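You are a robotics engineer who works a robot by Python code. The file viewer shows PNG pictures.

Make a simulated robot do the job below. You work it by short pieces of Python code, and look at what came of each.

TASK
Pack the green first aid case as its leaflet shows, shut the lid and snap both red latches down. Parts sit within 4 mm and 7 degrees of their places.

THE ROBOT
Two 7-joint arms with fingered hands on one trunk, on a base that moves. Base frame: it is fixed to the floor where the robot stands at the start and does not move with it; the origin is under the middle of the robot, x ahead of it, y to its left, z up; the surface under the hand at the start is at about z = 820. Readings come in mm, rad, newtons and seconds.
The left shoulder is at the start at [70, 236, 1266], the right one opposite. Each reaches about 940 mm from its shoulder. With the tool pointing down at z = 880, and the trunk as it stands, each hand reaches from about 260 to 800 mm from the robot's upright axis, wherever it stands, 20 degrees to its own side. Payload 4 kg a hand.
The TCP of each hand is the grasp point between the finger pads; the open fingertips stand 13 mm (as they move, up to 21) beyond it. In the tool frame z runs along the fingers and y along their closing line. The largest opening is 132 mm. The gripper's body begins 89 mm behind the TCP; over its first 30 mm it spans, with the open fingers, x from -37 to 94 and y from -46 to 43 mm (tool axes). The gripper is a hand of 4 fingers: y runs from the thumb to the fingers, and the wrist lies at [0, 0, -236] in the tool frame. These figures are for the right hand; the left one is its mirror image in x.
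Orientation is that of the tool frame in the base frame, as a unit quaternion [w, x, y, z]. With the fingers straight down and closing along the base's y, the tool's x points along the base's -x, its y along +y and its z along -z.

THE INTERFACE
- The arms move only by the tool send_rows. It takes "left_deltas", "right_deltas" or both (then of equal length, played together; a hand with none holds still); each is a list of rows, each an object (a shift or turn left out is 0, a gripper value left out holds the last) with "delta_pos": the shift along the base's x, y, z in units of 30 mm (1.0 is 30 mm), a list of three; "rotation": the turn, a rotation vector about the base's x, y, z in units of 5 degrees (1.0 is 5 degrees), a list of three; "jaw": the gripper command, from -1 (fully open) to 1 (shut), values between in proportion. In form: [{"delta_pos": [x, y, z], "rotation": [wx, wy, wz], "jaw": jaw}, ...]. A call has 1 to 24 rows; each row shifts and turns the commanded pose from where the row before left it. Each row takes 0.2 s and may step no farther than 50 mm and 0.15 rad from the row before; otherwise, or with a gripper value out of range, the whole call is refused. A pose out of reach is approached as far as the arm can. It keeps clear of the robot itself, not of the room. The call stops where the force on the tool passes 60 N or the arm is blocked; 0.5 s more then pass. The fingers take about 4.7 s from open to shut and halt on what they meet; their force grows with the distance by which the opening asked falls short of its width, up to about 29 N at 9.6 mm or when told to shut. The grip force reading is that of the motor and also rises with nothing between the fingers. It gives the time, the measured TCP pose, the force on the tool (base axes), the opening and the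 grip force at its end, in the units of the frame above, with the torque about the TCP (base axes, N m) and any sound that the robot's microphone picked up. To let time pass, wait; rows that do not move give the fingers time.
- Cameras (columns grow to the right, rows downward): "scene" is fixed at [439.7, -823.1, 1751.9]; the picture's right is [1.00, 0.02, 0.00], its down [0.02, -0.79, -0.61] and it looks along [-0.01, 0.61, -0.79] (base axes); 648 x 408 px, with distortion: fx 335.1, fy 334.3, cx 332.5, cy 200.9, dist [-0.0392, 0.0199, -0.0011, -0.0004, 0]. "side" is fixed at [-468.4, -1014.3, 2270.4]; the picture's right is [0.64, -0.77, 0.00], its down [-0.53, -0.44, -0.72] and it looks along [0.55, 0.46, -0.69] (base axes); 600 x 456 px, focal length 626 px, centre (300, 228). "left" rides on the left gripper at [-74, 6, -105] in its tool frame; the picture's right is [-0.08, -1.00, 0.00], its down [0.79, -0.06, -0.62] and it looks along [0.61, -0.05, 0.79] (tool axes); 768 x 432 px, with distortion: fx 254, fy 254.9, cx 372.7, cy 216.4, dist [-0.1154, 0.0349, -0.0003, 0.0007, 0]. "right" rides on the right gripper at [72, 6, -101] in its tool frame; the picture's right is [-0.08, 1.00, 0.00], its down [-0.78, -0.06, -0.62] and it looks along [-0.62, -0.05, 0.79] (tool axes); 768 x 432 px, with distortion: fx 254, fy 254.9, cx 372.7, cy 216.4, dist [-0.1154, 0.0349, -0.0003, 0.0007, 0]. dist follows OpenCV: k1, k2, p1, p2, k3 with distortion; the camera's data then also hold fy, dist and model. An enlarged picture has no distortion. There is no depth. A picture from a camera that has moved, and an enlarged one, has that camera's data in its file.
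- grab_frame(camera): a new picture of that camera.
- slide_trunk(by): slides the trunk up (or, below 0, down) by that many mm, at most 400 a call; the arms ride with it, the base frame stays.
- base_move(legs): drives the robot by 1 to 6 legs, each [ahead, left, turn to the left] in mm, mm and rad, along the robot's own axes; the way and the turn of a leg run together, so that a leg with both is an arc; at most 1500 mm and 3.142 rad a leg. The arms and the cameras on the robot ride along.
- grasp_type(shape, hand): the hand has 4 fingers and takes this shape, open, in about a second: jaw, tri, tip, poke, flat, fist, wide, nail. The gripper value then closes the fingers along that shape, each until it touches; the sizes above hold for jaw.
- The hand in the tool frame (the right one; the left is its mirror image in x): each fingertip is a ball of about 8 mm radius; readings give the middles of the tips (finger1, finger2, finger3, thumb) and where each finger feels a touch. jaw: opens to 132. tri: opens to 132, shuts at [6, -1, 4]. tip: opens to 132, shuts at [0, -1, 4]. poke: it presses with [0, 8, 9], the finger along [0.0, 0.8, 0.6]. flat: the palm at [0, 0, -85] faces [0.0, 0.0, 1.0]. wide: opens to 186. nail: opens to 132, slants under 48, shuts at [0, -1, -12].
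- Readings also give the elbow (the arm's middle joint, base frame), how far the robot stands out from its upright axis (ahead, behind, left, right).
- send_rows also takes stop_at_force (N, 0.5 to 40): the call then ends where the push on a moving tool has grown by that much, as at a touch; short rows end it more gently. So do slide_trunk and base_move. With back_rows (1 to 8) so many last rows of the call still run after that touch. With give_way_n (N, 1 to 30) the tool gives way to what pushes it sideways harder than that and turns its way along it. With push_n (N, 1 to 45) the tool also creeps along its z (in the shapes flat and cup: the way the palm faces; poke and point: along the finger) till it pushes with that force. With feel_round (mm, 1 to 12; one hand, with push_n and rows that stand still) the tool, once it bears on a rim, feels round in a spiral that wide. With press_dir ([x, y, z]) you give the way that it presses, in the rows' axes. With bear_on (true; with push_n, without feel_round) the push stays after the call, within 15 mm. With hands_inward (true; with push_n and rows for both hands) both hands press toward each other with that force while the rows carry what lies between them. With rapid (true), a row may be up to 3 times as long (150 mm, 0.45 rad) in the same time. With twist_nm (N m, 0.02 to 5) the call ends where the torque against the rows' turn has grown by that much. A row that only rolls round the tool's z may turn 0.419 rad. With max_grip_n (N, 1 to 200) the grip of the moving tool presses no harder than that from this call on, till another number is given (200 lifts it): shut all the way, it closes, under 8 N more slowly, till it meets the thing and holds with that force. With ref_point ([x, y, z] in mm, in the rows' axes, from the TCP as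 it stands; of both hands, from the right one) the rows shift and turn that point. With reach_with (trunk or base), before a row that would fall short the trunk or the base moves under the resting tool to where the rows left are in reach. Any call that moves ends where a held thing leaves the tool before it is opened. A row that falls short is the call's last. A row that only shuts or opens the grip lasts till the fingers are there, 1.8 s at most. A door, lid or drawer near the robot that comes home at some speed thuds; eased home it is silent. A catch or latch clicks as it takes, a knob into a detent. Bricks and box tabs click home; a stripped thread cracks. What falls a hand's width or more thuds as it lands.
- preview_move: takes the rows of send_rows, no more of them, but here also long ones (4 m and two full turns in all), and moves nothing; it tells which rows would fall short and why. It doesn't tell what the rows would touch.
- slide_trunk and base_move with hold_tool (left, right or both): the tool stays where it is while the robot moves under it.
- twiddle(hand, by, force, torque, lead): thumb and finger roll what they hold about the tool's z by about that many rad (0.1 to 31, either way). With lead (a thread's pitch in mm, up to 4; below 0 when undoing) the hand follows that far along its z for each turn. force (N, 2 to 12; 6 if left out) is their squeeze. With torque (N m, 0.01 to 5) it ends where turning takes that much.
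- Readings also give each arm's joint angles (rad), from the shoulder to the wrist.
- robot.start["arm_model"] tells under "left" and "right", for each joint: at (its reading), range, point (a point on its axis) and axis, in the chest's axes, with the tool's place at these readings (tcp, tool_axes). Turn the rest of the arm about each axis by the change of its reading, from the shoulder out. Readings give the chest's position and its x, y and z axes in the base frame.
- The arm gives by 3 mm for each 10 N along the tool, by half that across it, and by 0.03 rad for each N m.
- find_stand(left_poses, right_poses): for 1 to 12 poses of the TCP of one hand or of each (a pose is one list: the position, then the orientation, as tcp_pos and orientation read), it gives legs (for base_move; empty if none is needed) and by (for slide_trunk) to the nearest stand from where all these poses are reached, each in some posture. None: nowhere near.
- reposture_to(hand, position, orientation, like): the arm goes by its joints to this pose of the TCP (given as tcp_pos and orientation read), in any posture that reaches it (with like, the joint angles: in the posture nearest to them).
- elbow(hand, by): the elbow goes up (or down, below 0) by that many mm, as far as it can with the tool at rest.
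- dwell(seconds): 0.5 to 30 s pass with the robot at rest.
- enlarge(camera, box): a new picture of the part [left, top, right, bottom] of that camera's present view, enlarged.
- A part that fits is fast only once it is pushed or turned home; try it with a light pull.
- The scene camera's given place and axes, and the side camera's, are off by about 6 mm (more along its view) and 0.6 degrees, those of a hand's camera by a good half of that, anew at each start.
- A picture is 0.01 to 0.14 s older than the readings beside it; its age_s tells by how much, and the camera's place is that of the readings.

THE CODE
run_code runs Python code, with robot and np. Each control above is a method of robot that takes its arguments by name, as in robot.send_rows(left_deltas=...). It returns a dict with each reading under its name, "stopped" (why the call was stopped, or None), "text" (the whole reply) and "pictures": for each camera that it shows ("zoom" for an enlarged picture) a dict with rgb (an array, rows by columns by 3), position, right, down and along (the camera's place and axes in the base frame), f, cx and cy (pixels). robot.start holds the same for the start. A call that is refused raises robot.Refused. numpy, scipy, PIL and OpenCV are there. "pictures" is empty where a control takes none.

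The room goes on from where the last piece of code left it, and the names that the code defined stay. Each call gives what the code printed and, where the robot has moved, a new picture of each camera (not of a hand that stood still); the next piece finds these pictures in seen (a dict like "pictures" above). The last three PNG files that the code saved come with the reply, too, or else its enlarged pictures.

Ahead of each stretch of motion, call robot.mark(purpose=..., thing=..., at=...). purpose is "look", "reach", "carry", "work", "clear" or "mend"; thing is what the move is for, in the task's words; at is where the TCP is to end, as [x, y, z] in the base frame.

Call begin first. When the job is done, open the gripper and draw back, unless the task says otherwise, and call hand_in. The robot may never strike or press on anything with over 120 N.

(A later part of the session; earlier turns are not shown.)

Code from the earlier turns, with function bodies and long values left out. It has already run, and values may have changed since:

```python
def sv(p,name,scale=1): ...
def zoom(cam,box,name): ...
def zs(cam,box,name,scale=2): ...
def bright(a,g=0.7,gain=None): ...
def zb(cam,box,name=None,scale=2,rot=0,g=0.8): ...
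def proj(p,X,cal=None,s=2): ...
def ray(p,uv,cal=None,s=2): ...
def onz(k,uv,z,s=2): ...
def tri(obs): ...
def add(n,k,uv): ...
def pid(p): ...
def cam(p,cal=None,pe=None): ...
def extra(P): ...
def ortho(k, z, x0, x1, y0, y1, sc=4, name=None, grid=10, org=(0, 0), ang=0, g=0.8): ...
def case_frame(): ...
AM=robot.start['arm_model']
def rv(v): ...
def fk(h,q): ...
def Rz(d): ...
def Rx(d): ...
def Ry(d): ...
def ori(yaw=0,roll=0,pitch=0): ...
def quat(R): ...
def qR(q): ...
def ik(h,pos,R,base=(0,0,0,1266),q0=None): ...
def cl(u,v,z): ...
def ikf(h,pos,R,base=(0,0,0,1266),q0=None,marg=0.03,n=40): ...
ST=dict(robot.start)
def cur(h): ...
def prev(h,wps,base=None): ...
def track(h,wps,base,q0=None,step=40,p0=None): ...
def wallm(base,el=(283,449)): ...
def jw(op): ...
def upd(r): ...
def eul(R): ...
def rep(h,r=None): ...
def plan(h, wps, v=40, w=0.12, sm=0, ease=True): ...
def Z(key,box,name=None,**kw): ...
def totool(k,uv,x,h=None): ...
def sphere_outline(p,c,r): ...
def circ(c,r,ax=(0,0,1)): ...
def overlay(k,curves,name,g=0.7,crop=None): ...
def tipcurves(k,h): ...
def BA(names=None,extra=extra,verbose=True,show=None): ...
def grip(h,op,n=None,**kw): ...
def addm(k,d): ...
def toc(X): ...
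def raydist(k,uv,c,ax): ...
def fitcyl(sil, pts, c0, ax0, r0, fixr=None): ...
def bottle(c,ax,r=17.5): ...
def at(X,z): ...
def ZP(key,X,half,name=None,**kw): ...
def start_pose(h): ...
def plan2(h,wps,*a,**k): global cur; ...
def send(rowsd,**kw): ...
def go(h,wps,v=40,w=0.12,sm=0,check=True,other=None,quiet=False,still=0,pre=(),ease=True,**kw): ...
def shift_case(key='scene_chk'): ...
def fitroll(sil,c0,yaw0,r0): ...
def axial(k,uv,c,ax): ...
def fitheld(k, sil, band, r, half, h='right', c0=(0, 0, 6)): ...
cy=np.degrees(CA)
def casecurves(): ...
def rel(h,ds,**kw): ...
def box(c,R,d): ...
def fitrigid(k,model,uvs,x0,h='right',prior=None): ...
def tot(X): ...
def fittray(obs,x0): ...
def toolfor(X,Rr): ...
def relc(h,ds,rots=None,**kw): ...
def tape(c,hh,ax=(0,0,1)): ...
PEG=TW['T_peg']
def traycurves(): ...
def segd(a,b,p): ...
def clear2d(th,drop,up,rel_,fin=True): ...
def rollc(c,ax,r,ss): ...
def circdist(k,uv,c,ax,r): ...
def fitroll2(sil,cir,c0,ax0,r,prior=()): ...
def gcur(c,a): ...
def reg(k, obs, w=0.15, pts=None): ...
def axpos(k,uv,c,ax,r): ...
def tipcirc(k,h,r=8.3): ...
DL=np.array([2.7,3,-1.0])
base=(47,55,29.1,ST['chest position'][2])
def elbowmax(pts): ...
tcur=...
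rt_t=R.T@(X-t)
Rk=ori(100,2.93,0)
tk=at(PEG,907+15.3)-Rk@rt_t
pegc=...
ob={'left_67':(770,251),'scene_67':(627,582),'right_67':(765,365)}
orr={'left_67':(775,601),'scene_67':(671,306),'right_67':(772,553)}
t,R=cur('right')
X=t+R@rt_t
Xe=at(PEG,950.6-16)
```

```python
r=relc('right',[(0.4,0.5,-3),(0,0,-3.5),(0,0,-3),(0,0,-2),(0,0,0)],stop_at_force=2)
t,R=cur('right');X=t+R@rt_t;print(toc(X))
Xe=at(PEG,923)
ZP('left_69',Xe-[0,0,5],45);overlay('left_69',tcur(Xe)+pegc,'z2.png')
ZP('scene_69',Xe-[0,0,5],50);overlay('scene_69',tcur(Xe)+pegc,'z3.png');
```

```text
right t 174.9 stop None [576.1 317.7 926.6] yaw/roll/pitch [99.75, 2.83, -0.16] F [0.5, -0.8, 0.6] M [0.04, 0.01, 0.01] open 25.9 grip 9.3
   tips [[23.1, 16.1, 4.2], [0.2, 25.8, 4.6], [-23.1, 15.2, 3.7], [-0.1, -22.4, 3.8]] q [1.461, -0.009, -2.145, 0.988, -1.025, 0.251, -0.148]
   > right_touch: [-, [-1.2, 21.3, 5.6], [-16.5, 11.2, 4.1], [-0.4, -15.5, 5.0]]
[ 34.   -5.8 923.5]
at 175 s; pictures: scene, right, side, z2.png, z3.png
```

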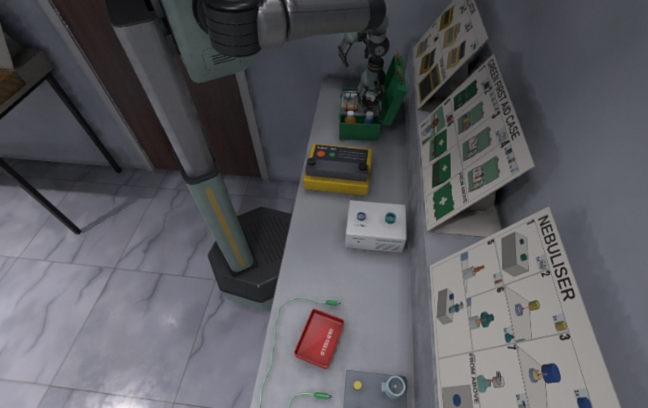

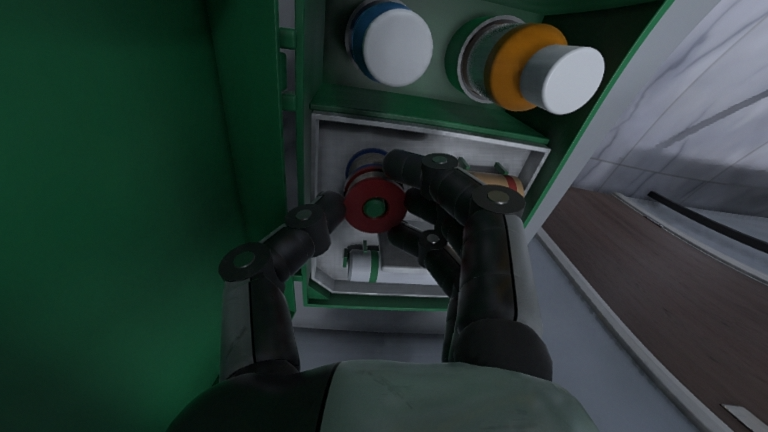

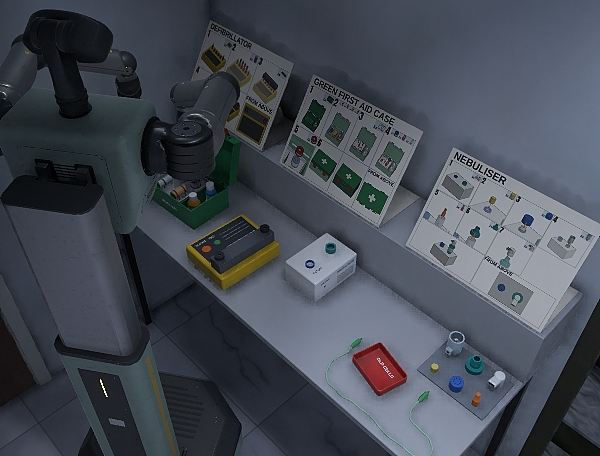

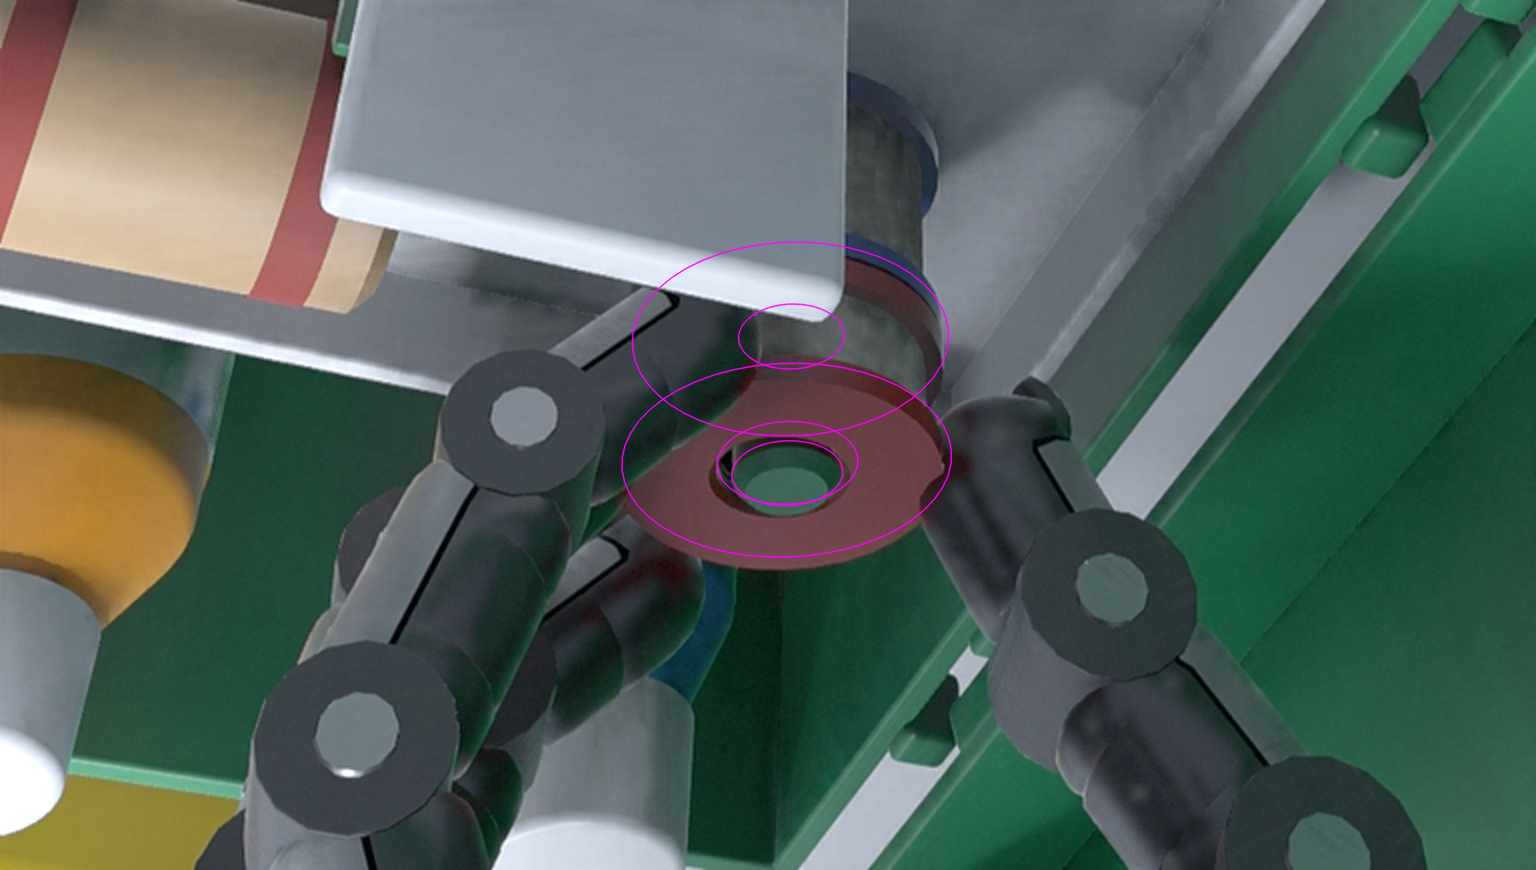

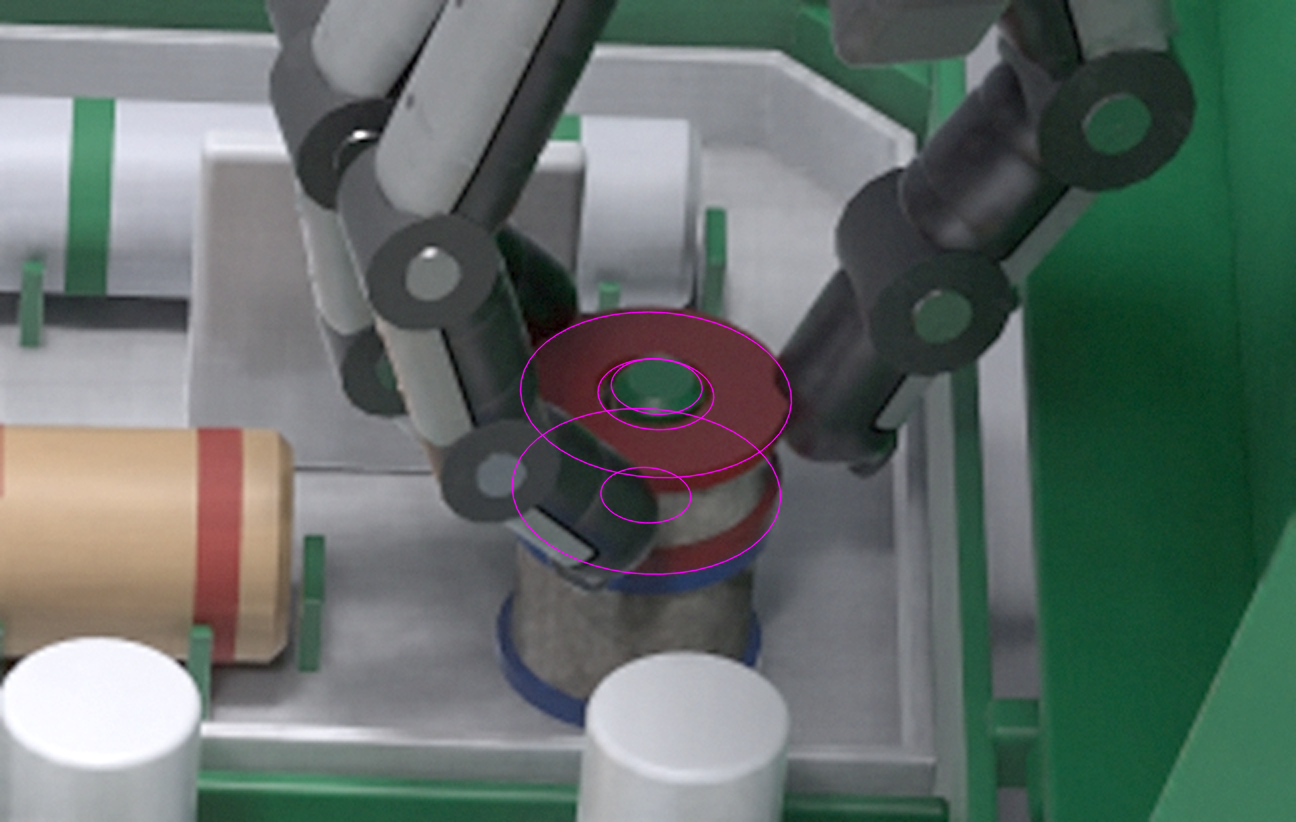

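```python
HG=np.array([85.1,907.5]);D=65.
def lidpt(th,rho,n):
    a=np.radians(th);return HG+rho*np.array([-np.cos(a),np.sin(a)])+n*np.array([np.sin(a),np.cos(a)])
def lidpose(th,v=0,dn=0,bend=55):
    beta=np.interp(th,[0,45,60,75,104],[bend,bend-43,3,0,0]);al=np.radians(90-th-beta)
    rf=min(150+D*np.sin(al),np.interp(th,[7,25],[176.5,169]))
    Fc=lidpt(th,rf,41.9+dn-D*np.cos(al));Rr=ori(90+cy,-beta,0)
    return cl(Fc[0],v,Fc[1])-Rr@np.array([0,D/2-0.8,5.2]),Rr
for th in (103.5,90,75,60,45,30,15,7,0):
    p,Rr=lidpose(th);print(th,toc(p),'finger',toc(p+Rr@[0,D/2-.8,5.2]),'thumb',toc(p+Rr@[0,-D/2-.8,3.8]))
t,R=cur('right')
p0,R0=lidpose(103.5)
app=[(t+[0,0,60],R),(cl(44,-2,1040),ori(91,1,0)),(cl(72,0,1100),R0),(p0+[4,0,58],R0),(p0+[10,0,35],R0),(p0+[10,0,3],R0)]
arc=[lidpose(th) for th in (103.5,90,75,60,45,30,15,7,0)]
def latchpose(v,phi,beta=50,Dd=86,rad=32,off=10.3,yaw=0,pitch=0):
    a=np.radians(phi);Fc=np.array([-85-rad*np.sin(a)-off*np.cos(a),921.5-rad*np.cos(a)+off*np.sin(a)]);Rr=ori(90+cy+yaw,-beta,pitch)
    return cl(Fc[0],v,Fc[1])-Rr@np.array([0,Dd/2-0.8,5.2]),Rr
lat=[latchpose(-64.5,65),latchpose(-64.5,0),latchpose(64.5,65),latchpose(64.5,0)]
e,Q,E=track('right',app+arc+lat,base,q0=ST['right_joint angles'])
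for a_,b_,c_ in zip(e,Q,E): print(round(a_,1),np.round(b_,2).tolist(),c_[3],c_[4])
print(prev('right',app+arc+lat))
print(AM['right']['range'])
```

```text
103.5 [ 127.6    0.  1048.8] finger [  95.9    0.  1043.6] thumb [ 160.9    0.  1045. ]
90 [  93.7    0.  1062.7] finger [  62.     0.  1057.5] thumb [ 127.     0.  1058.9]
75 [  53.4    0.  1068.4] finger [  21.7    0.  1063.2] thumb [  86.7    0.  1064.6]
60 [  18.1   -0.  1052.7] finger [ -13.3   -0.  1045.9] thumb [  51.6   -0.  1050.7]
45 [ -13.4    0.  1029.8] finger [ -43.3   -0.  1018.1] thumb [  20.    0. 1033.]
30 [ -41.3    0.  1000.2] finger [-67.4   0.  981.4] thumb [  -9.7    0.  1011.5]
15 [-64.6   0.  965.5] finger [-85.2   0.  940.9] thumb [-36.8   0.  984.4]
7 [-74.3   0.  944.7] finger [-91.5   0.  917.5] thumb [-49.3  -0.  967. ]
0 [-77.5  -0.  925.1] finger [-91.4  -0.  896.2] thumb [-55.3  -0.  950.2]
0.0 [1.57, 0.03, -2.1, 1.08, -1.1, 0.29, -0.13] [ 518.4   67.  1415.5] [ 569.   318.7 1298.8]
0.0 [1.82, -0.02, -2.36, 1.25, -0.86, 0.48, -1.25] [ 505.8   76.5 1494.7] [ 551.5  311.8 1346.3]
0.0 [1.75, 0.06, -2.03, 1.11, -1.25, 0.36, 0.05] [ 520.6   57.  1481.6] [ 581.7  322.7 1409.7]
0.3 [1.73, -0.03, -2.15, 0.79, -1.25, 0.52, -0.16] [ 506.2   81.9 1471.7] [ 630.3  327.7 1411.2]
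0.1 [1.69, -0.05, -2.19, 0.73, -1.22, 0.53, -0.18] [ 502.9   89.3 1454.4] [ 635.8  328.8 1387.6]
0.1 [1.63, -0.07, -2.21, 0.68, -1.18, 0.52, -0.17] [ 500.3   94.1 1433.2] [ 636.5  328.5 1356. ]
0.0 [1.77, -0.17, -2.53, 0.92, -0.78, 0.72, -1.25] [ 480.4  114.2 1473.6] [ 586.   341.4 1344.2]
0.1 [1.83, -0.14, -2.45, 1.08, -0.82, 0.63, -1.19] [ 482.3  106.2 1498. ] [ 557.7  341.5 1362.2]
0.0 [1.88, -0.12, -2.38, 1.22, -0.84, 0.56, -1.11] [ 481.5  102.  1513.4] [ 523.5  341.8 1371.4]
0.1 [1.87, -0.15, -2.34, 1.33, -0.86, 0.42, -1.01] [ 475.8  109.1 1511.8] [ 482.   344.7 1357. ]
0.0 [1.85, -0.25, -2.34, 1.42, -0.91, 0.22, -0.86] [ 453.3  135.2 1501.8] [ 417.3  353.1 1326.7]
0.1 [1.69, -0.39, -2.3, 1.38, -1.15, -0.08, -0.74] [ 420.1  170.4 1448.5] [ 335.5  371.9 1270.5]
18.4 [1.33, -0.39, -2.14, 1.18, -1.46, -0.59, -0.79] [ 406.1  165.8 1340.6] [ 298.2  384.7 1199.5]
28.0 [0.69, -0.29, -1.3, 0.93, -1.46, -1.81, -1.43] [ 351.1  107.5 1196.9] [ 348.1  379.9 1124.2]
0.0 [0.75, -0.36, -1.6, 0.78, -1.29, -1.67, -1.39] [ 336.   121.4 1202.8] [ 302.   379.6 1094.9]
0.0 [0.51, -0.08, -1.31, 1.35, -1.08, -2.0, -1.8] [ 347.6   19.2 1135.4] [ 302.6  296.  1105.8]
0.1 [0.59, -0.07, -1.41, 1.24, -1.09, -1.86, -1.71] [ 367.7   29.  1149.6] [ 321.4  300.4 1088.7]
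0.3 [0.75, -0.39, -1.59, 0.83, -0.35, -1.64, -2.34] [ 327.4  127.3 1205. ] [ 277.2  388.6 1111.6]
1.1 [0.72, -0.39, -1.65, 0.73, -0.03, -1.54, -2.59] [ 321.4  123.8 1198.6] [ 283.7  375.7 1077.6]
right hand would fall short: row 13, 14, 15, 16, 17, 18, 19 (row 13: joint 2, 5 at its end (1 is at the shoulder); short by 11.0 mm and 0.07 rad; the last pose is in reach with the trunk moved by -100.0 mm; with reach_with the robot looks for a place from which the rows are in reach)
right fingertips at the last pose, as now bent (base frame): [[462.0, 420.0, 909.0], [447.0, 412.0, 891.0], [432.0, 423.0, 874.0], [450.0, 459.0, 893.0]]
[[-1.15192, 2.96706], [-0.40143, 2.56563], [-2.56563, 2.56563], [0.03491, 2.51327], [-1.46608, 1.46608], [-2.00713, 2.00713], [-3.00197, 3.00197]]
at 175 s; pictures: scene, side
```

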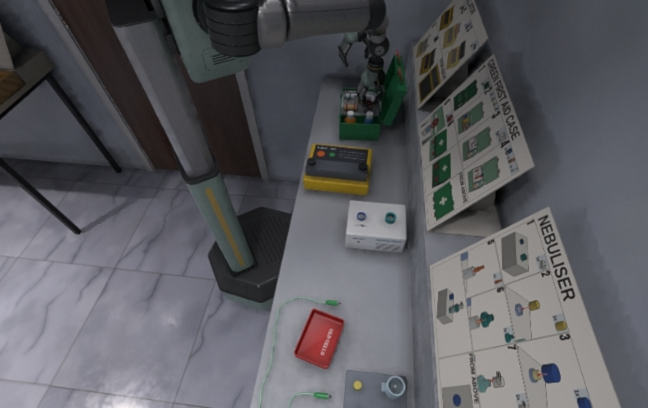

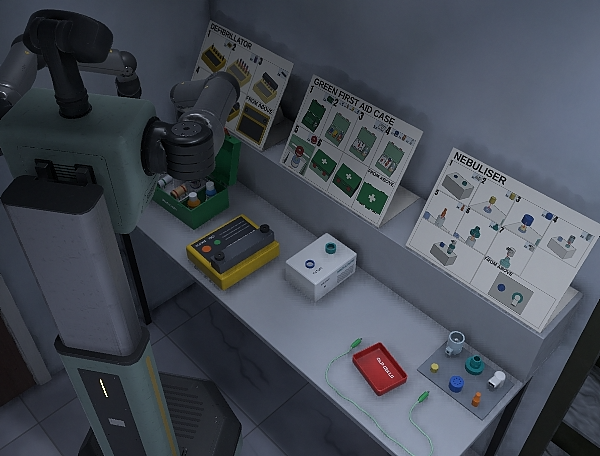

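```python
print(prev('right',app+arc[:6]))
print(prev('right',[lat[0]]));print(lat[0][1])
```

```text
every row is in reach
right fingertips at the last pose, as now bent (base frame): [[492.0, 343.0, 993.0], [471.0, 335.0, 982.0], [451.0, 347.0, 973.0], [475.0, 383.0, 984.0]]
right hand would fall short: row 1 (row 1: joint 2, 5 at its end (1 is at the shoulder); short by 48.0 mm and 0.454 rad; another posture of the arm reaches the last pose; with reach_with the robot looks for a place from which the rows are in reach)
right fingertips at the last pose, as now bent (base frame): [[432.0, 292.0, 937.0], [418.0, 284.0, 918.0], [403.0, 296.0, 902.0], [421.0, 332.0, 921.0]]
[[ 0.6 -0.1  0.8]
 [-0.1 -1.  -0. ]
 [ 0.8 -0.  -0.6]]
at 175 s; pictures: scene, side
```

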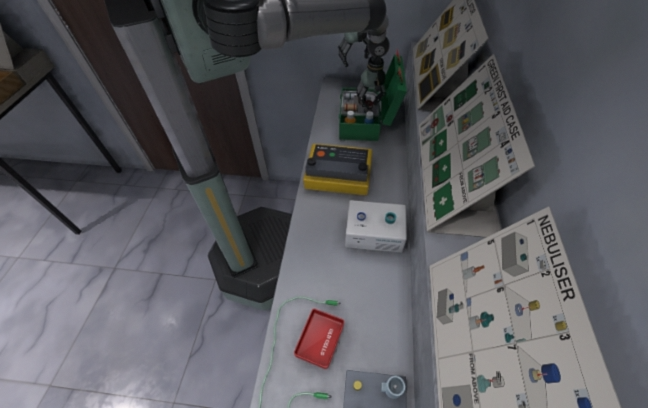

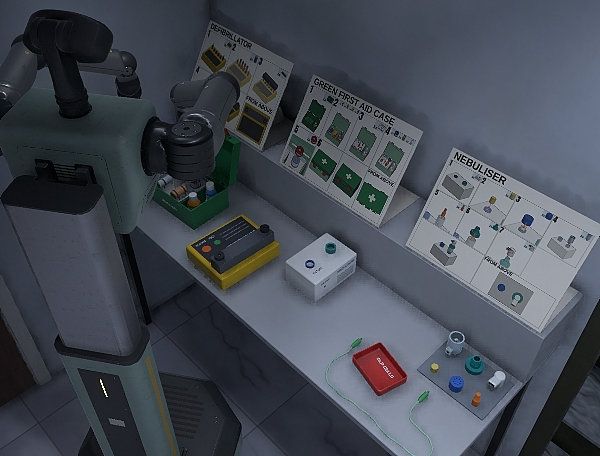

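```python
R0=np.diag([-1.,1,-1])
print(np.abs(ori(99.75,2.83,-0.16)-cur('right')[1]).max())
import types
used=set()
for nm,f in list(globals().items()):
    if isinstance(f,types.FunctionType) and f.__globals__ is globals():
        used|={x for x in f.__code__.co_names if x in globals() and not callable(globals()[x]) and not isinstance(globals()[x],types.ModuleType)}
print(used)
t,R=cur('right')
pL,RL=lidpose(103.5)
app=[(t+[0,0,60],R),(cl(44,-2,1040),ori(91,1,0)),(cl(72,0,1100),RL),(pL+[4,0,58],RL),(pL+[10,0,35],RL),(pL+[10,0,3],RL)]
arc=[lidpose(th) for th in (103.5,90,75,60,45,30,15,7,0)]
lat=[latchpose(-64.5,65),latchpose(-64.5,0),latchpose(64.5,65),latchpose(64.5,0)]
e,Q,E=track('right',app+arc+lat,base,q0=ST['right_joint angles'])
for a_,b_,c_ in zip(e,Q,E): print(round(a_,1),np.round(b_,2).tolist(),c_[3],c_[4])
print(prev('right',app+arc+lat))
```

```text
7.46701403472258e-05
{'TH', 'TY', 'x', 'CA', 'pts', 'robot', 'OBS', 'R0', 'CMD', 'ST', 'P', 'pi', 'n', 'PEG', 'TW', 'HG', 'cy', 'TC', 'D', 'PE', 'CC', 'CAL', 'AM', 'S', 'TZ'}
0.0 [1.57, 0.03, -2.1, 1.08, -1.1, 0.29, -0.13] [ 518.4   67.  1415.5] [ 569.   318.7 1298.8]
0.0 [1.65, 0.06, -2.02, 1.15, -1.19, 0.27, 0.04] [ 523.7   58.3 1445.6] [ 565.9  321.  1352.2]
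0.0 [1.74, 0.07, -2.0, 1.1, -1.27, 0.34, 0.03] [ 521.4   56.5 1478.4] [ 582.9  323.  1410.2]
0.1 [1.72, -0.03, -2.13, 0.78, -1.27, 0.51, -0.18] [ 506.1   82.6 1469. ] [ 631.8  328.4 1411.7]
0.1 [1.68, -0.05, -2.16, 0.71, -1.24, 0.52, -0.19] [ 502.8   89.7 1452. ] [ 637.1  329.2 1388.2]
0.1 [1.62, -0.07, -2.19, 0.67, -1.2, 0.51, -0.19] [ 500.    94.6 1431. ] [ 637.7  329.  1356.6]
0.0 [1.62, -0.04, -2.15, 0.74, -1.2, 0.45, -0.16] [ 505.4   87.2 1433.5] [ 631.2  327.1 1355.5]
0.2 [1.66, 0.03, -2.04, 0.96, -1.24, 0.34, -0.05] [ 518.3   66.9 1449.7] [ 605.   324.  1373.1]
0.0 [1.68, 0.07, -1.97, 1.14, -1.26, 0.26, 0.07] [ 524.6   55.6 1456.7] [ 570.8  323.1 1380.6]
0.1 [1.66, 0.08, -1.95, 1.29, -1.25, 0.13, 0.21] [ 525.1   55.4 1450.4] [ 528.7  324.3 1365.8]
0.0 [1.63, 0.01, -1.98, 1.43, -1.26, -0.07, 0.41] [ 514.    74.3 1441.4] [ 463.8  332.  1338.5]
0.1 [1.58, -0.16, -2.08, 1.47, -1.34, -0.3, 0.66] [ 476.8  121.8 1420.7] [ 375.6  348.5 1287.3]
3.1 [1.46, -0.39, -2.24, 1.35, -1.46, -0.46, 0.88] [ 415.6  169.2 1378.9] [ 294.3  362.6 1213.6]
32.9 [1.37, -0.39, -2.29, 1.3, -1.46, -0.6, 0.89] [ 410.5  165.4 1348.6] [ 291.1  353.6 1176.1]
52.3 [1.16, -0.39, -2.25, 1.05, -1.46, -0.86, 0.75] [ 390.3  154.9 1290.5] [ 296.3  362.4 1124.4]
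51.5 [1.49, -0.39, -2.39, 1.61, -1.46, -0.51, 1.18] [ 418.9  167.6 1383.2] [ 266.6  294.  1182.4]
30.1 [1.38, -0.39, -2.44, 1.48, -1.46, -0.58, 1.12] [ 413.7  163.6 1350.1] [ 276.4  301.4 1146. ]
49.0 [0.76, -0.39, -1.3, 0.82, -1.44, -1.8, 0.07] [ 336.   130.8 1213.1] [ 327.4  406.  1152.1]
0.3 [0.86, -0.38, -1.54, 0.75, -1.28, -1.52, 0.04] [ 352.2  137.9 1230.9] [ 335.   404.1 1139.7]
right hand would fall short: row 14, 15, 16, 17, 18, 19 (row 14: joint 2, 5 at its end (1 is at the shoulder); short by 22.0 mm and 0.14 rad; another posture of the arm reaches the last pose; with reach_with the robot looks for a place from which the rows are in reach)
right fingertips at the last pose, as now bent (base frame): [[461.0, 372.0, 911.0], [456.0, 395.0, 902.0], [463.0, 418.0, 911.0], [486.0, 394.0, 940.0]]
at 175 s; pictures: scene, side
```

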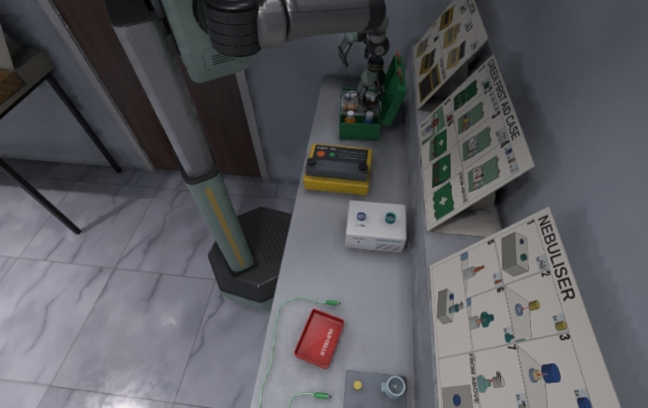

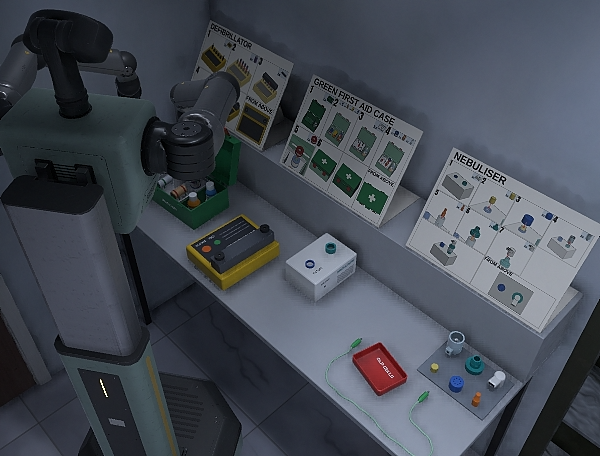

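```python
def lidpose(th,v=0,bend=33,gap=4):
    beta=np.interp(th,[0,55,75,104],[bend,4,0,0]);al=np.radians(90-th-beta)
    Dd=max(65,(50.2+gap)/np.cos(al))
    rf=min(150+Dd*np.sin(al),np.interp(th,[7,25],[176.5,170]))
    Fc=lidpt(th,rf,41.9-Dd*np.cos(al));Rr=ori(90+cy,-beta,0)
    return cl(Fc[0],v,Fc[1])-Rr@np.array([0,Dd/2-0.8,5.2]),Rr,Dd-18.5
for bend in (28,33,38):
    arc=[lidpose(th,bend=bend) for th in (103.5,90,75,60,45,30,15,7,0)]
    print(bend,[round(x[2]) for x in arc])
    Dd=66/np.sin(np.radians(bend))
    lat=[latchpose(v,ph,beta=bend,Dd=Dd) for v in(-64.5,64.5) for ph in (70,0)]
    e,Q,E=track('right',app+arc+lat,base,q0=ST['right_joint angles'])
    for a_,b_,c_ in list(zip(e,Q,E))[-5:]: print('  ',round(a_,1),np.round(b_,2).tolist(),c_[3],c_[4])
    print(Dd-18.5,prev('right',app+arc+lat)[:200])
Z('left_70',[0,0,768,432],'z1.png');
```

```text
28 [46, 46, 46, 46, 49, 58, 73, 84, 97]
   0.0 [1.43, -0.23, -2.19, 1.3, -1.25, -0.39, 0.62] [ 456.6  134.  1368.1] [ 371.3  351.7 1210.6]
   0.0 [1.51, -0.1, -2.15, 1.65, -1.36, -0.46, 0.83] [ 489.9  103.8 1392.7] [ 352.6  296.3 1239.1]
   0.0 [1.46, -0.08, -2.2, 1.56, -1.27, -0.49, 0.73] [ 493.2   96.  1375.5] [ 379.9  293.7 1209.4]
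   0.1 [1.44, -0.39, -2.14, 1.05, -1.29, -0.29, 0.52] [ 413.5  169.6 1374.2] [ 352.4  410.8 1241.6]
   0.1 [1.37, -0.39, -2.2, 0.94, -1.21, -0.28, 0.43] [ 410.4  166.8 1353.4] [ 375.9  407.7 1211.2]
122.08359490050782 every row is in reach
right fingertips at the last pose, as now bent (base frame): [[492.0, 371.0, 916.0], [484.0, 394.0, 910.0], [494.0, 416.0, 916.0], [526.0, 392.0, 934.0]]
33 [46, 46, 46, 46, 48, 55, 66, 73, 81]
   0.0 [1.41, -0.31, -2.23, 1.29, -1.31, -0.44, 0.71] [ 436.5  149.8 1361.4] [ 339.4  357.7 1197.7]
   0.0 [1.48, -0.19, -2.19, 1.64, -1.44, -0.5, 0.96] [ 468.1  126.4 1384.1] [ 316.5  302.9 1224.9]
   0.0 [1.44, -0.17, -2.24, 1.55, -1.35, -0.53, 0.85] [ 472.6  117.8 1367.3] [ 344.5  301.  1195.6]
   0.1 [1.29, -0.39, -1.97, 0.98, -1.45, -0.58, 0.48] [ 402.6  166.6 1336. ] [ 338.   420.2 1231.2]
   0.1 [1.25, -0.38, -2.02, 0.88, -1.33, -0.57, 0.37] [ 400.7  162.  1320.4] [ 362.3  414.7 1201.5]
102.68117827925977 every row is in reach
right fingertips at the last pose, as now bent (base frame): [[481.0, 371.0, 915.0], [474.0, 394.0, 908.0], [483.0, 417.0, 915.0], [514.0, 392.0, 935.0]]
38 [46, 46, 46, 46, 48, 53, 60, 65, 70]
   0.0 [1.38, -0.38, -2.28, 1.25, -1.37, -0.48, 0.8] [ 414.3  163.9 1352.6] [ 310.   363.1 1182.5]
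   0.0 [1.5, -0.33, -2.29, 1.62, -1.45, -0.46, 1.09] [ 435.5  156.6 1390.5] [ 279.6  304.9 1208.3]
   0.0 [1.45, -0.3, -2.36, 1.53, -1.36, -0.5, 1.0] [ 440.9  149.  1372.7] [ 307.1  304.2 1179.1]
   15.5 [1.28, -0.39, -2.0, 1.03, -1.46, -0.65, 0.54] [ 401.2  165.4 1330.1] [ 323.1  412.2 1218.6]
   0.2 [1.13, -0.39, -1.86, 0.81, -1.41, -0.86, 0.32] [ 385.4  158.2 1291.2] [ 352.4  418.3 1187.4]
88.70177020186111 right hand would fall short: row 18, 19 (row 18: joint 2, 5 at its end (1 is at the shoulder); short by 32.0 mm and 0.0 rad; another posture of the arm reaches the last pose; with reach_with the robot
at 175 s; pictures: scene, side, z1.png
```

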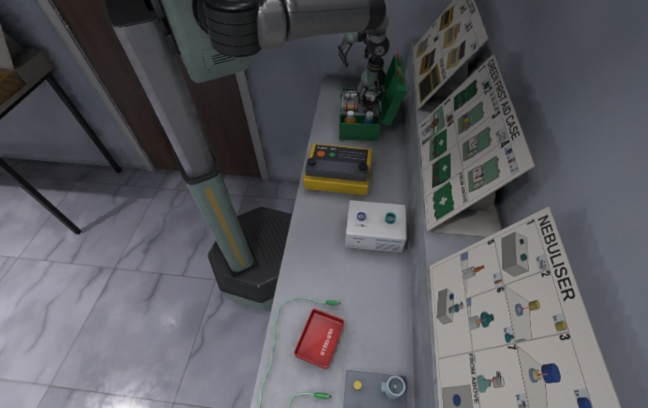

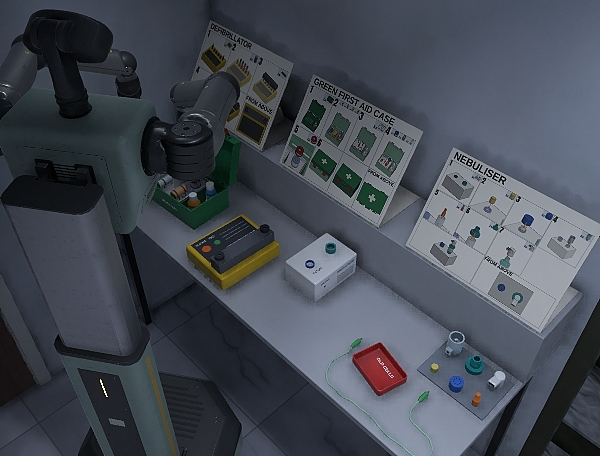

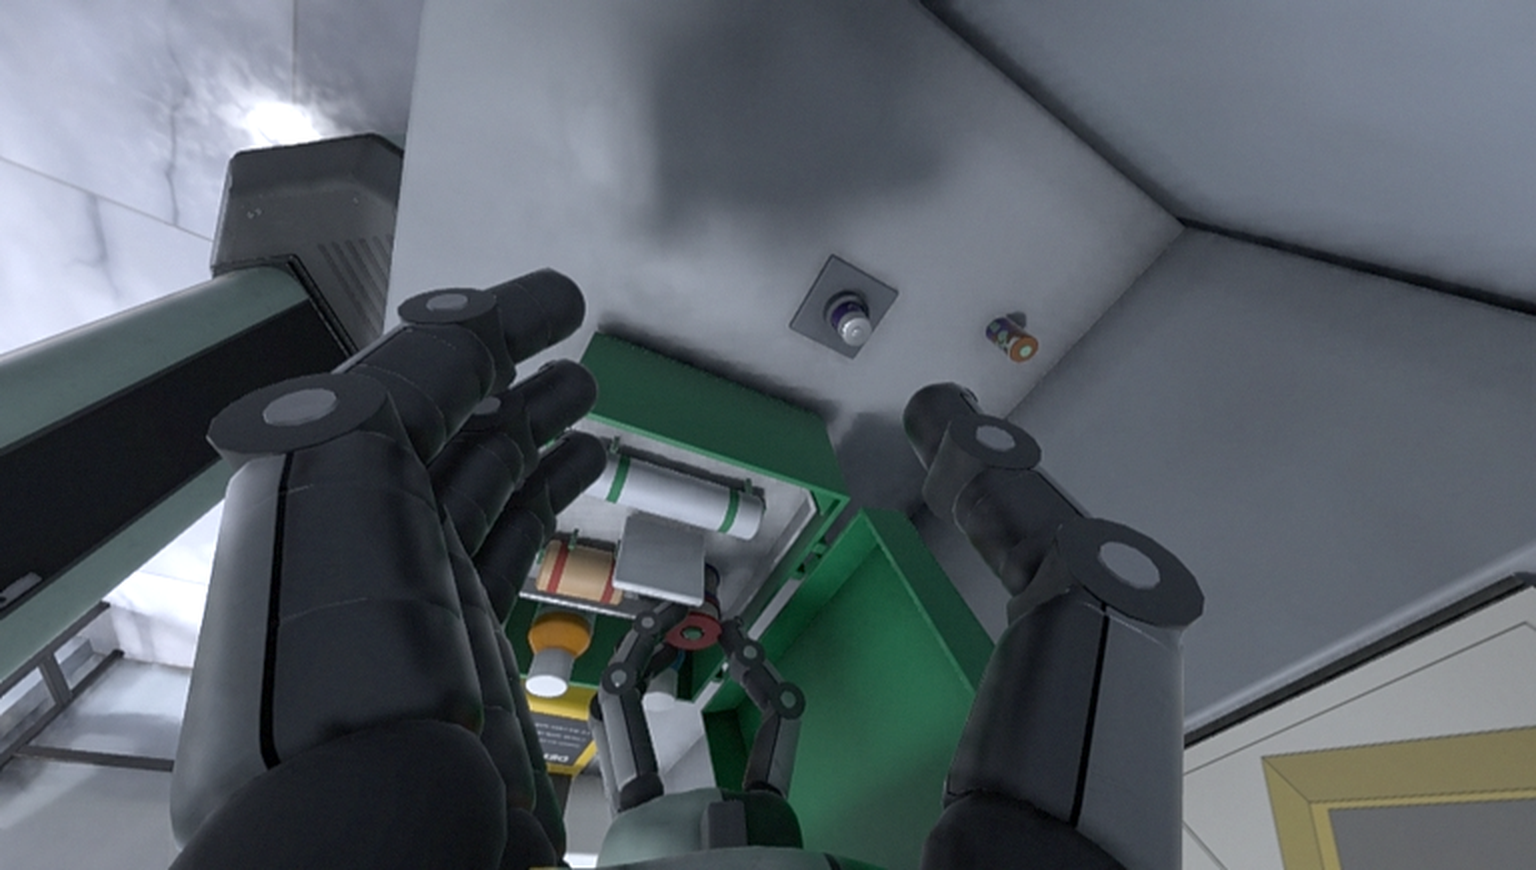

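```python
print(totool('left_70',(449,301),-33.5+2.7)-DL,totool('left_70',(300,405),-33.5+2.7)-DL,totool('left_70',(995,437),-10.5+2.7)-DL,totool('left_70',(1130,565),-10.5+2.7)-DL,ST['left_fingertips'])
t,R=cur('right')
robot.mark(purpose='clear',thing='red tape',at=(t+[0,0,70]).tolist())
r=grip('right',46.5)
if abs(np.array(ST['right_force'])).max()<3:
    r=go('right',[(t+[-1,0,15],None),(t+[0,1,75],ori(96,2,0))],v=20)
ZP('right_71',cl(0,0,900),125,'z1.png')
ZP('left_71',cl(0,0,905),85,'z2.png')
ZP('scene_71',cl(0,0,905),80,'z3.png');
```

```text
[-33.5  54.6 -16.3] [-33.5  56.3 -48.6] [-10.5 -53.  -15.4] [-10.5 -62.  -48.2] [[-22.9, 48.7, 4.9], [0.3, 48.3, 5.9], [23.0, 48.8, 5.7], [0.1, -49.3, 4.3]]
right t 176.5 stop None [576.2 317.5 926.2] yaw/roll/pitch [99.75, 2.83, -0.16] F [0.1, 0.1, -0.1] M [0.03, -0.01, -0.02] open 45.8 grip 0.1
   tips [[23.4, 30.3, 5.1], [0.6, 32.4, 5.6], [-23.6, 31.0, 5.6], [-0.7, -32.5, 3.6]] q [1.461, -0.009, -2.145, 0.988, -1.025, 0.251, -0.148]
   > left_mean force: [0.11, 0.25, -0.01]
   > right_mean force: [-0.19, -0.06, 0.45]
5 rows; target [ 576.1  318.7 1001.6] cmd [ 576.   318.9 1001.4]
right t 177.9 stop None [ 576.9  318.6 1001.9] yaw/roll/pitch [96.16, 2.28, 0.2] F [-0.7, -0.6, -0.3] M [0.0, -0.02, -0.02] open 45.8 grip 0.1
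   tips [[23.4, 30.3, 5.1], [-0.6, 31.6, 5.3], [-23.6, 31.0, 5.6], [-0.7, -32.5, 3.6]] q [1.613, 0.054, -2.079, 1.161, -1.115, 0.269, -0.023]
at 178 s; pictures: scene, right, side, z1.png, z2.png, z3.png
```

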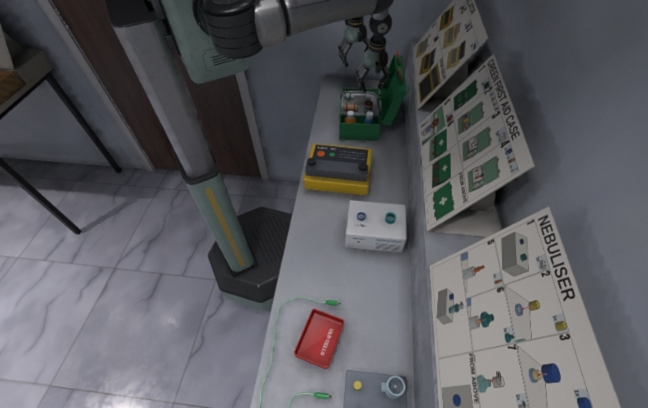

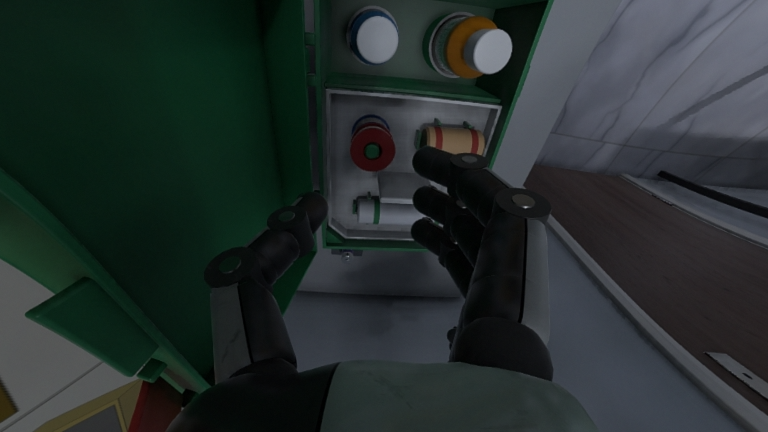

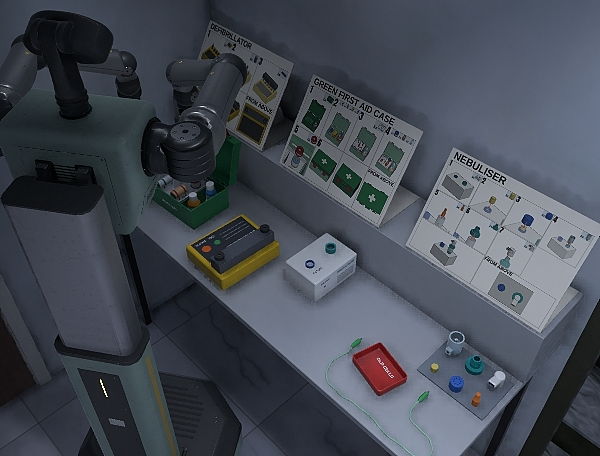

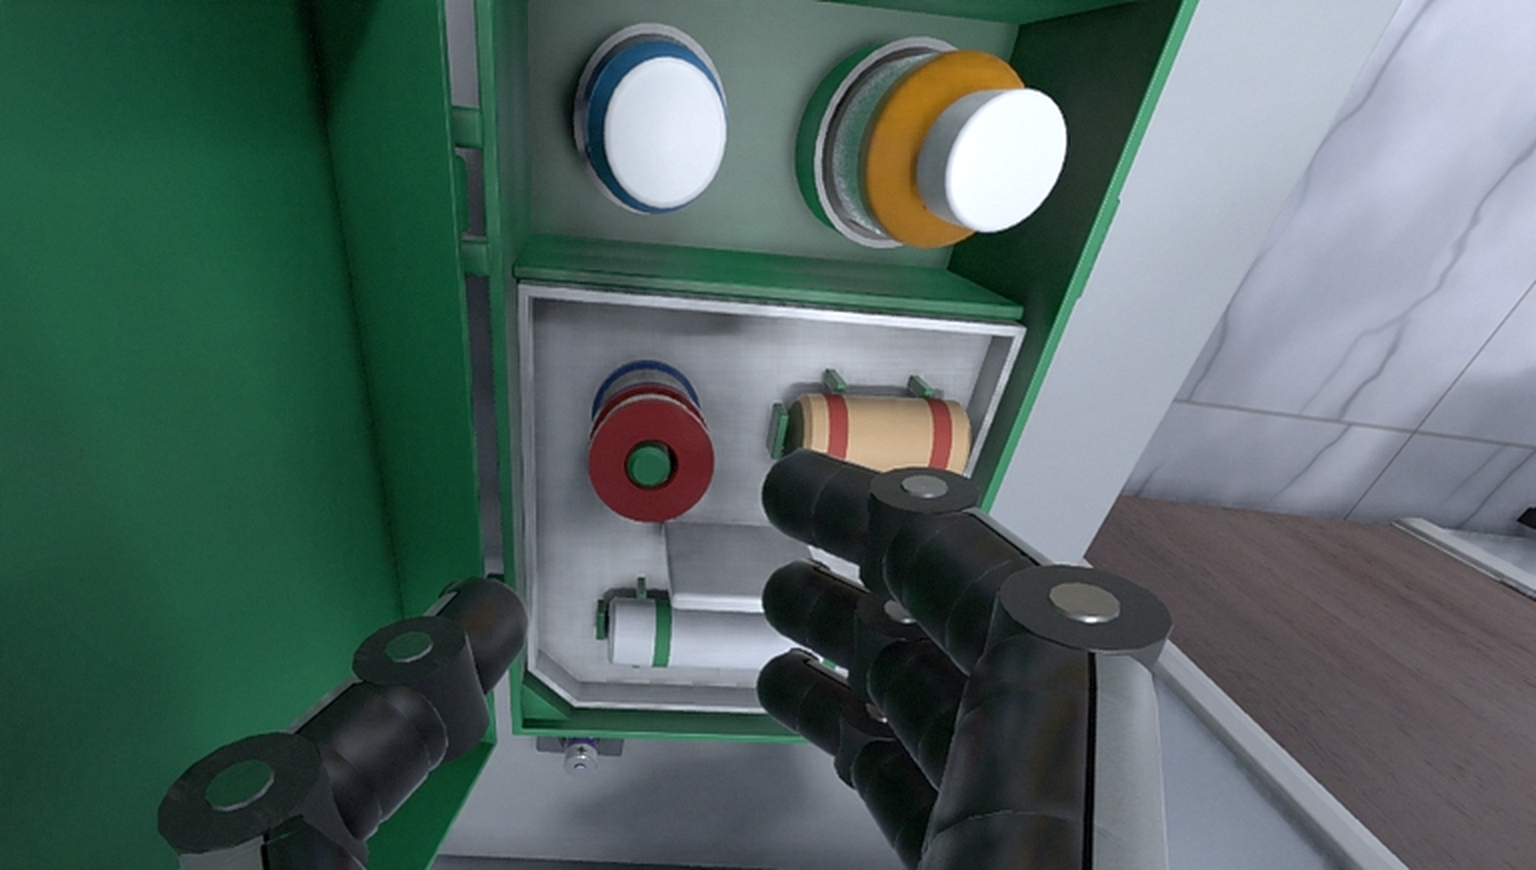

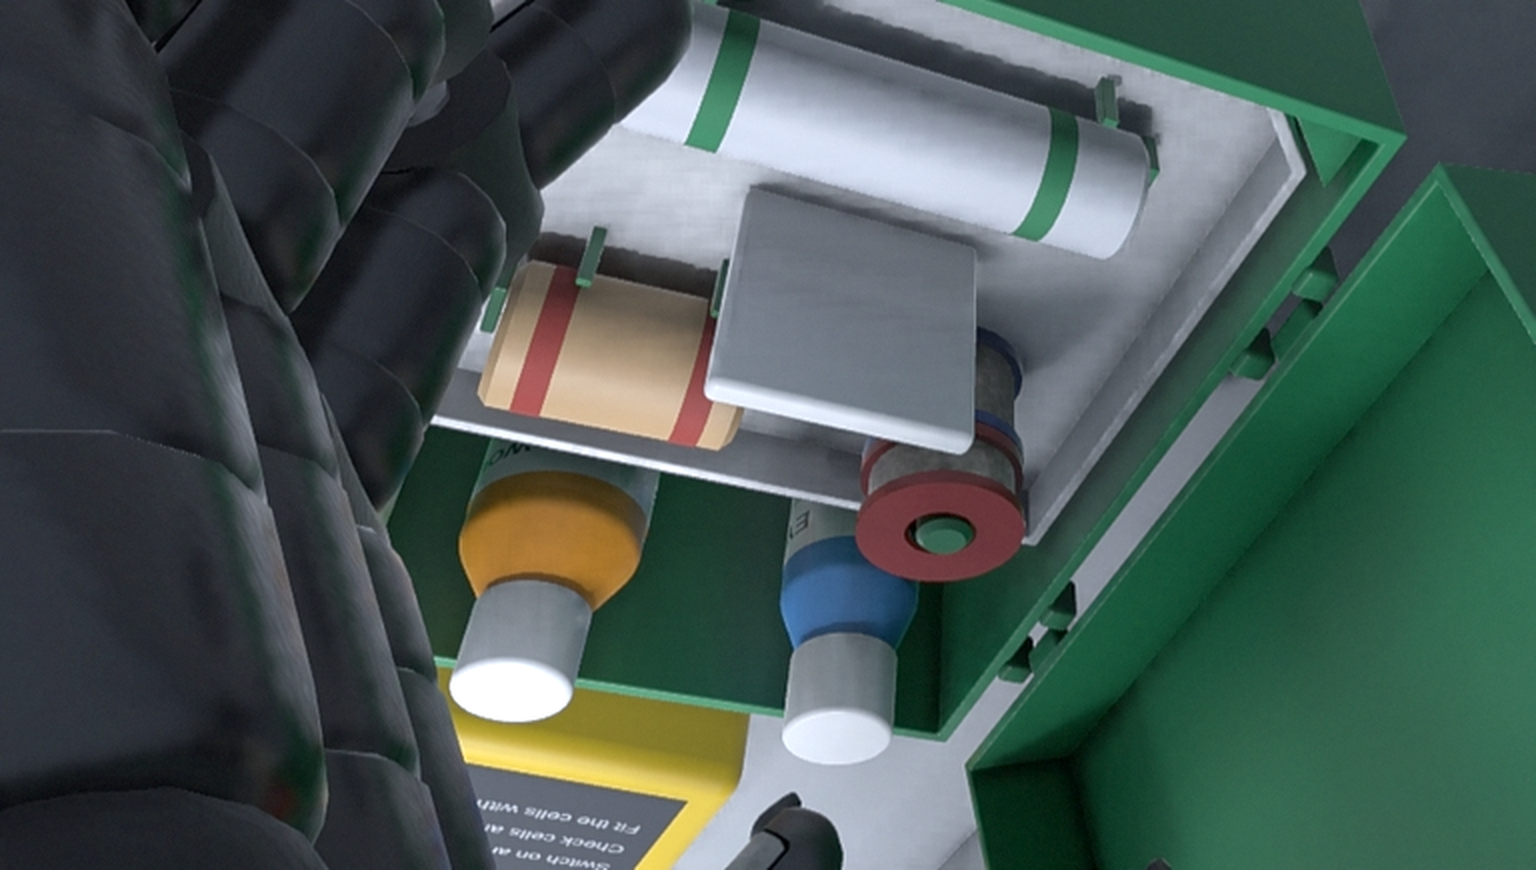

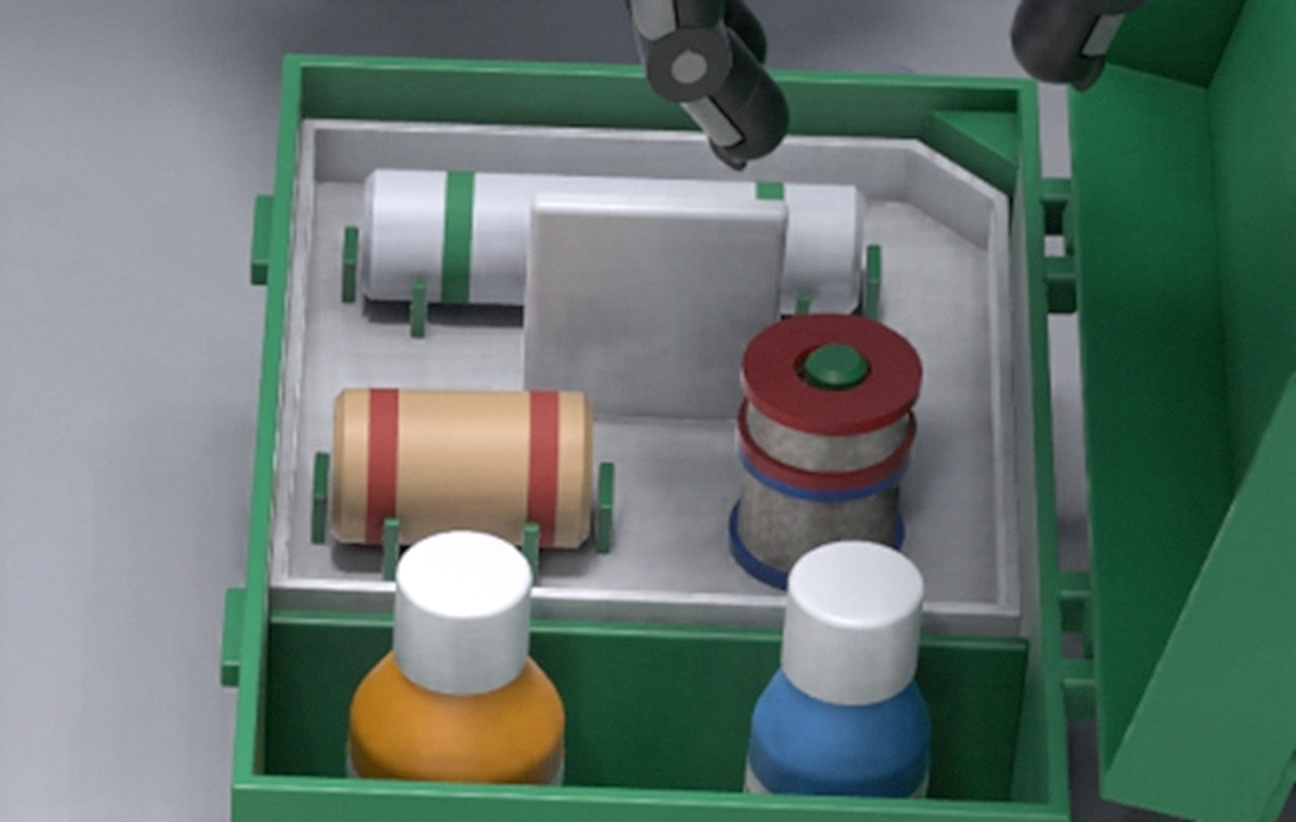

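```python
Z('side_72',[310,100,430,191],'z1.png')
p=Z('scene_72',[410,45,530,235]);sv(np.ascontiguousarray(np.rot90(bright(p['rgb'],0.9))),'z2.png',3)
p=Z('scene_73',[415,90,470,225]);sv(np.ascontiguousarray(np.rot90(bright(p['rgb'],0.9))),'z3.png',3)
```

```text
at 178 s; pictures: z1.png, z2.png, z3.png
```

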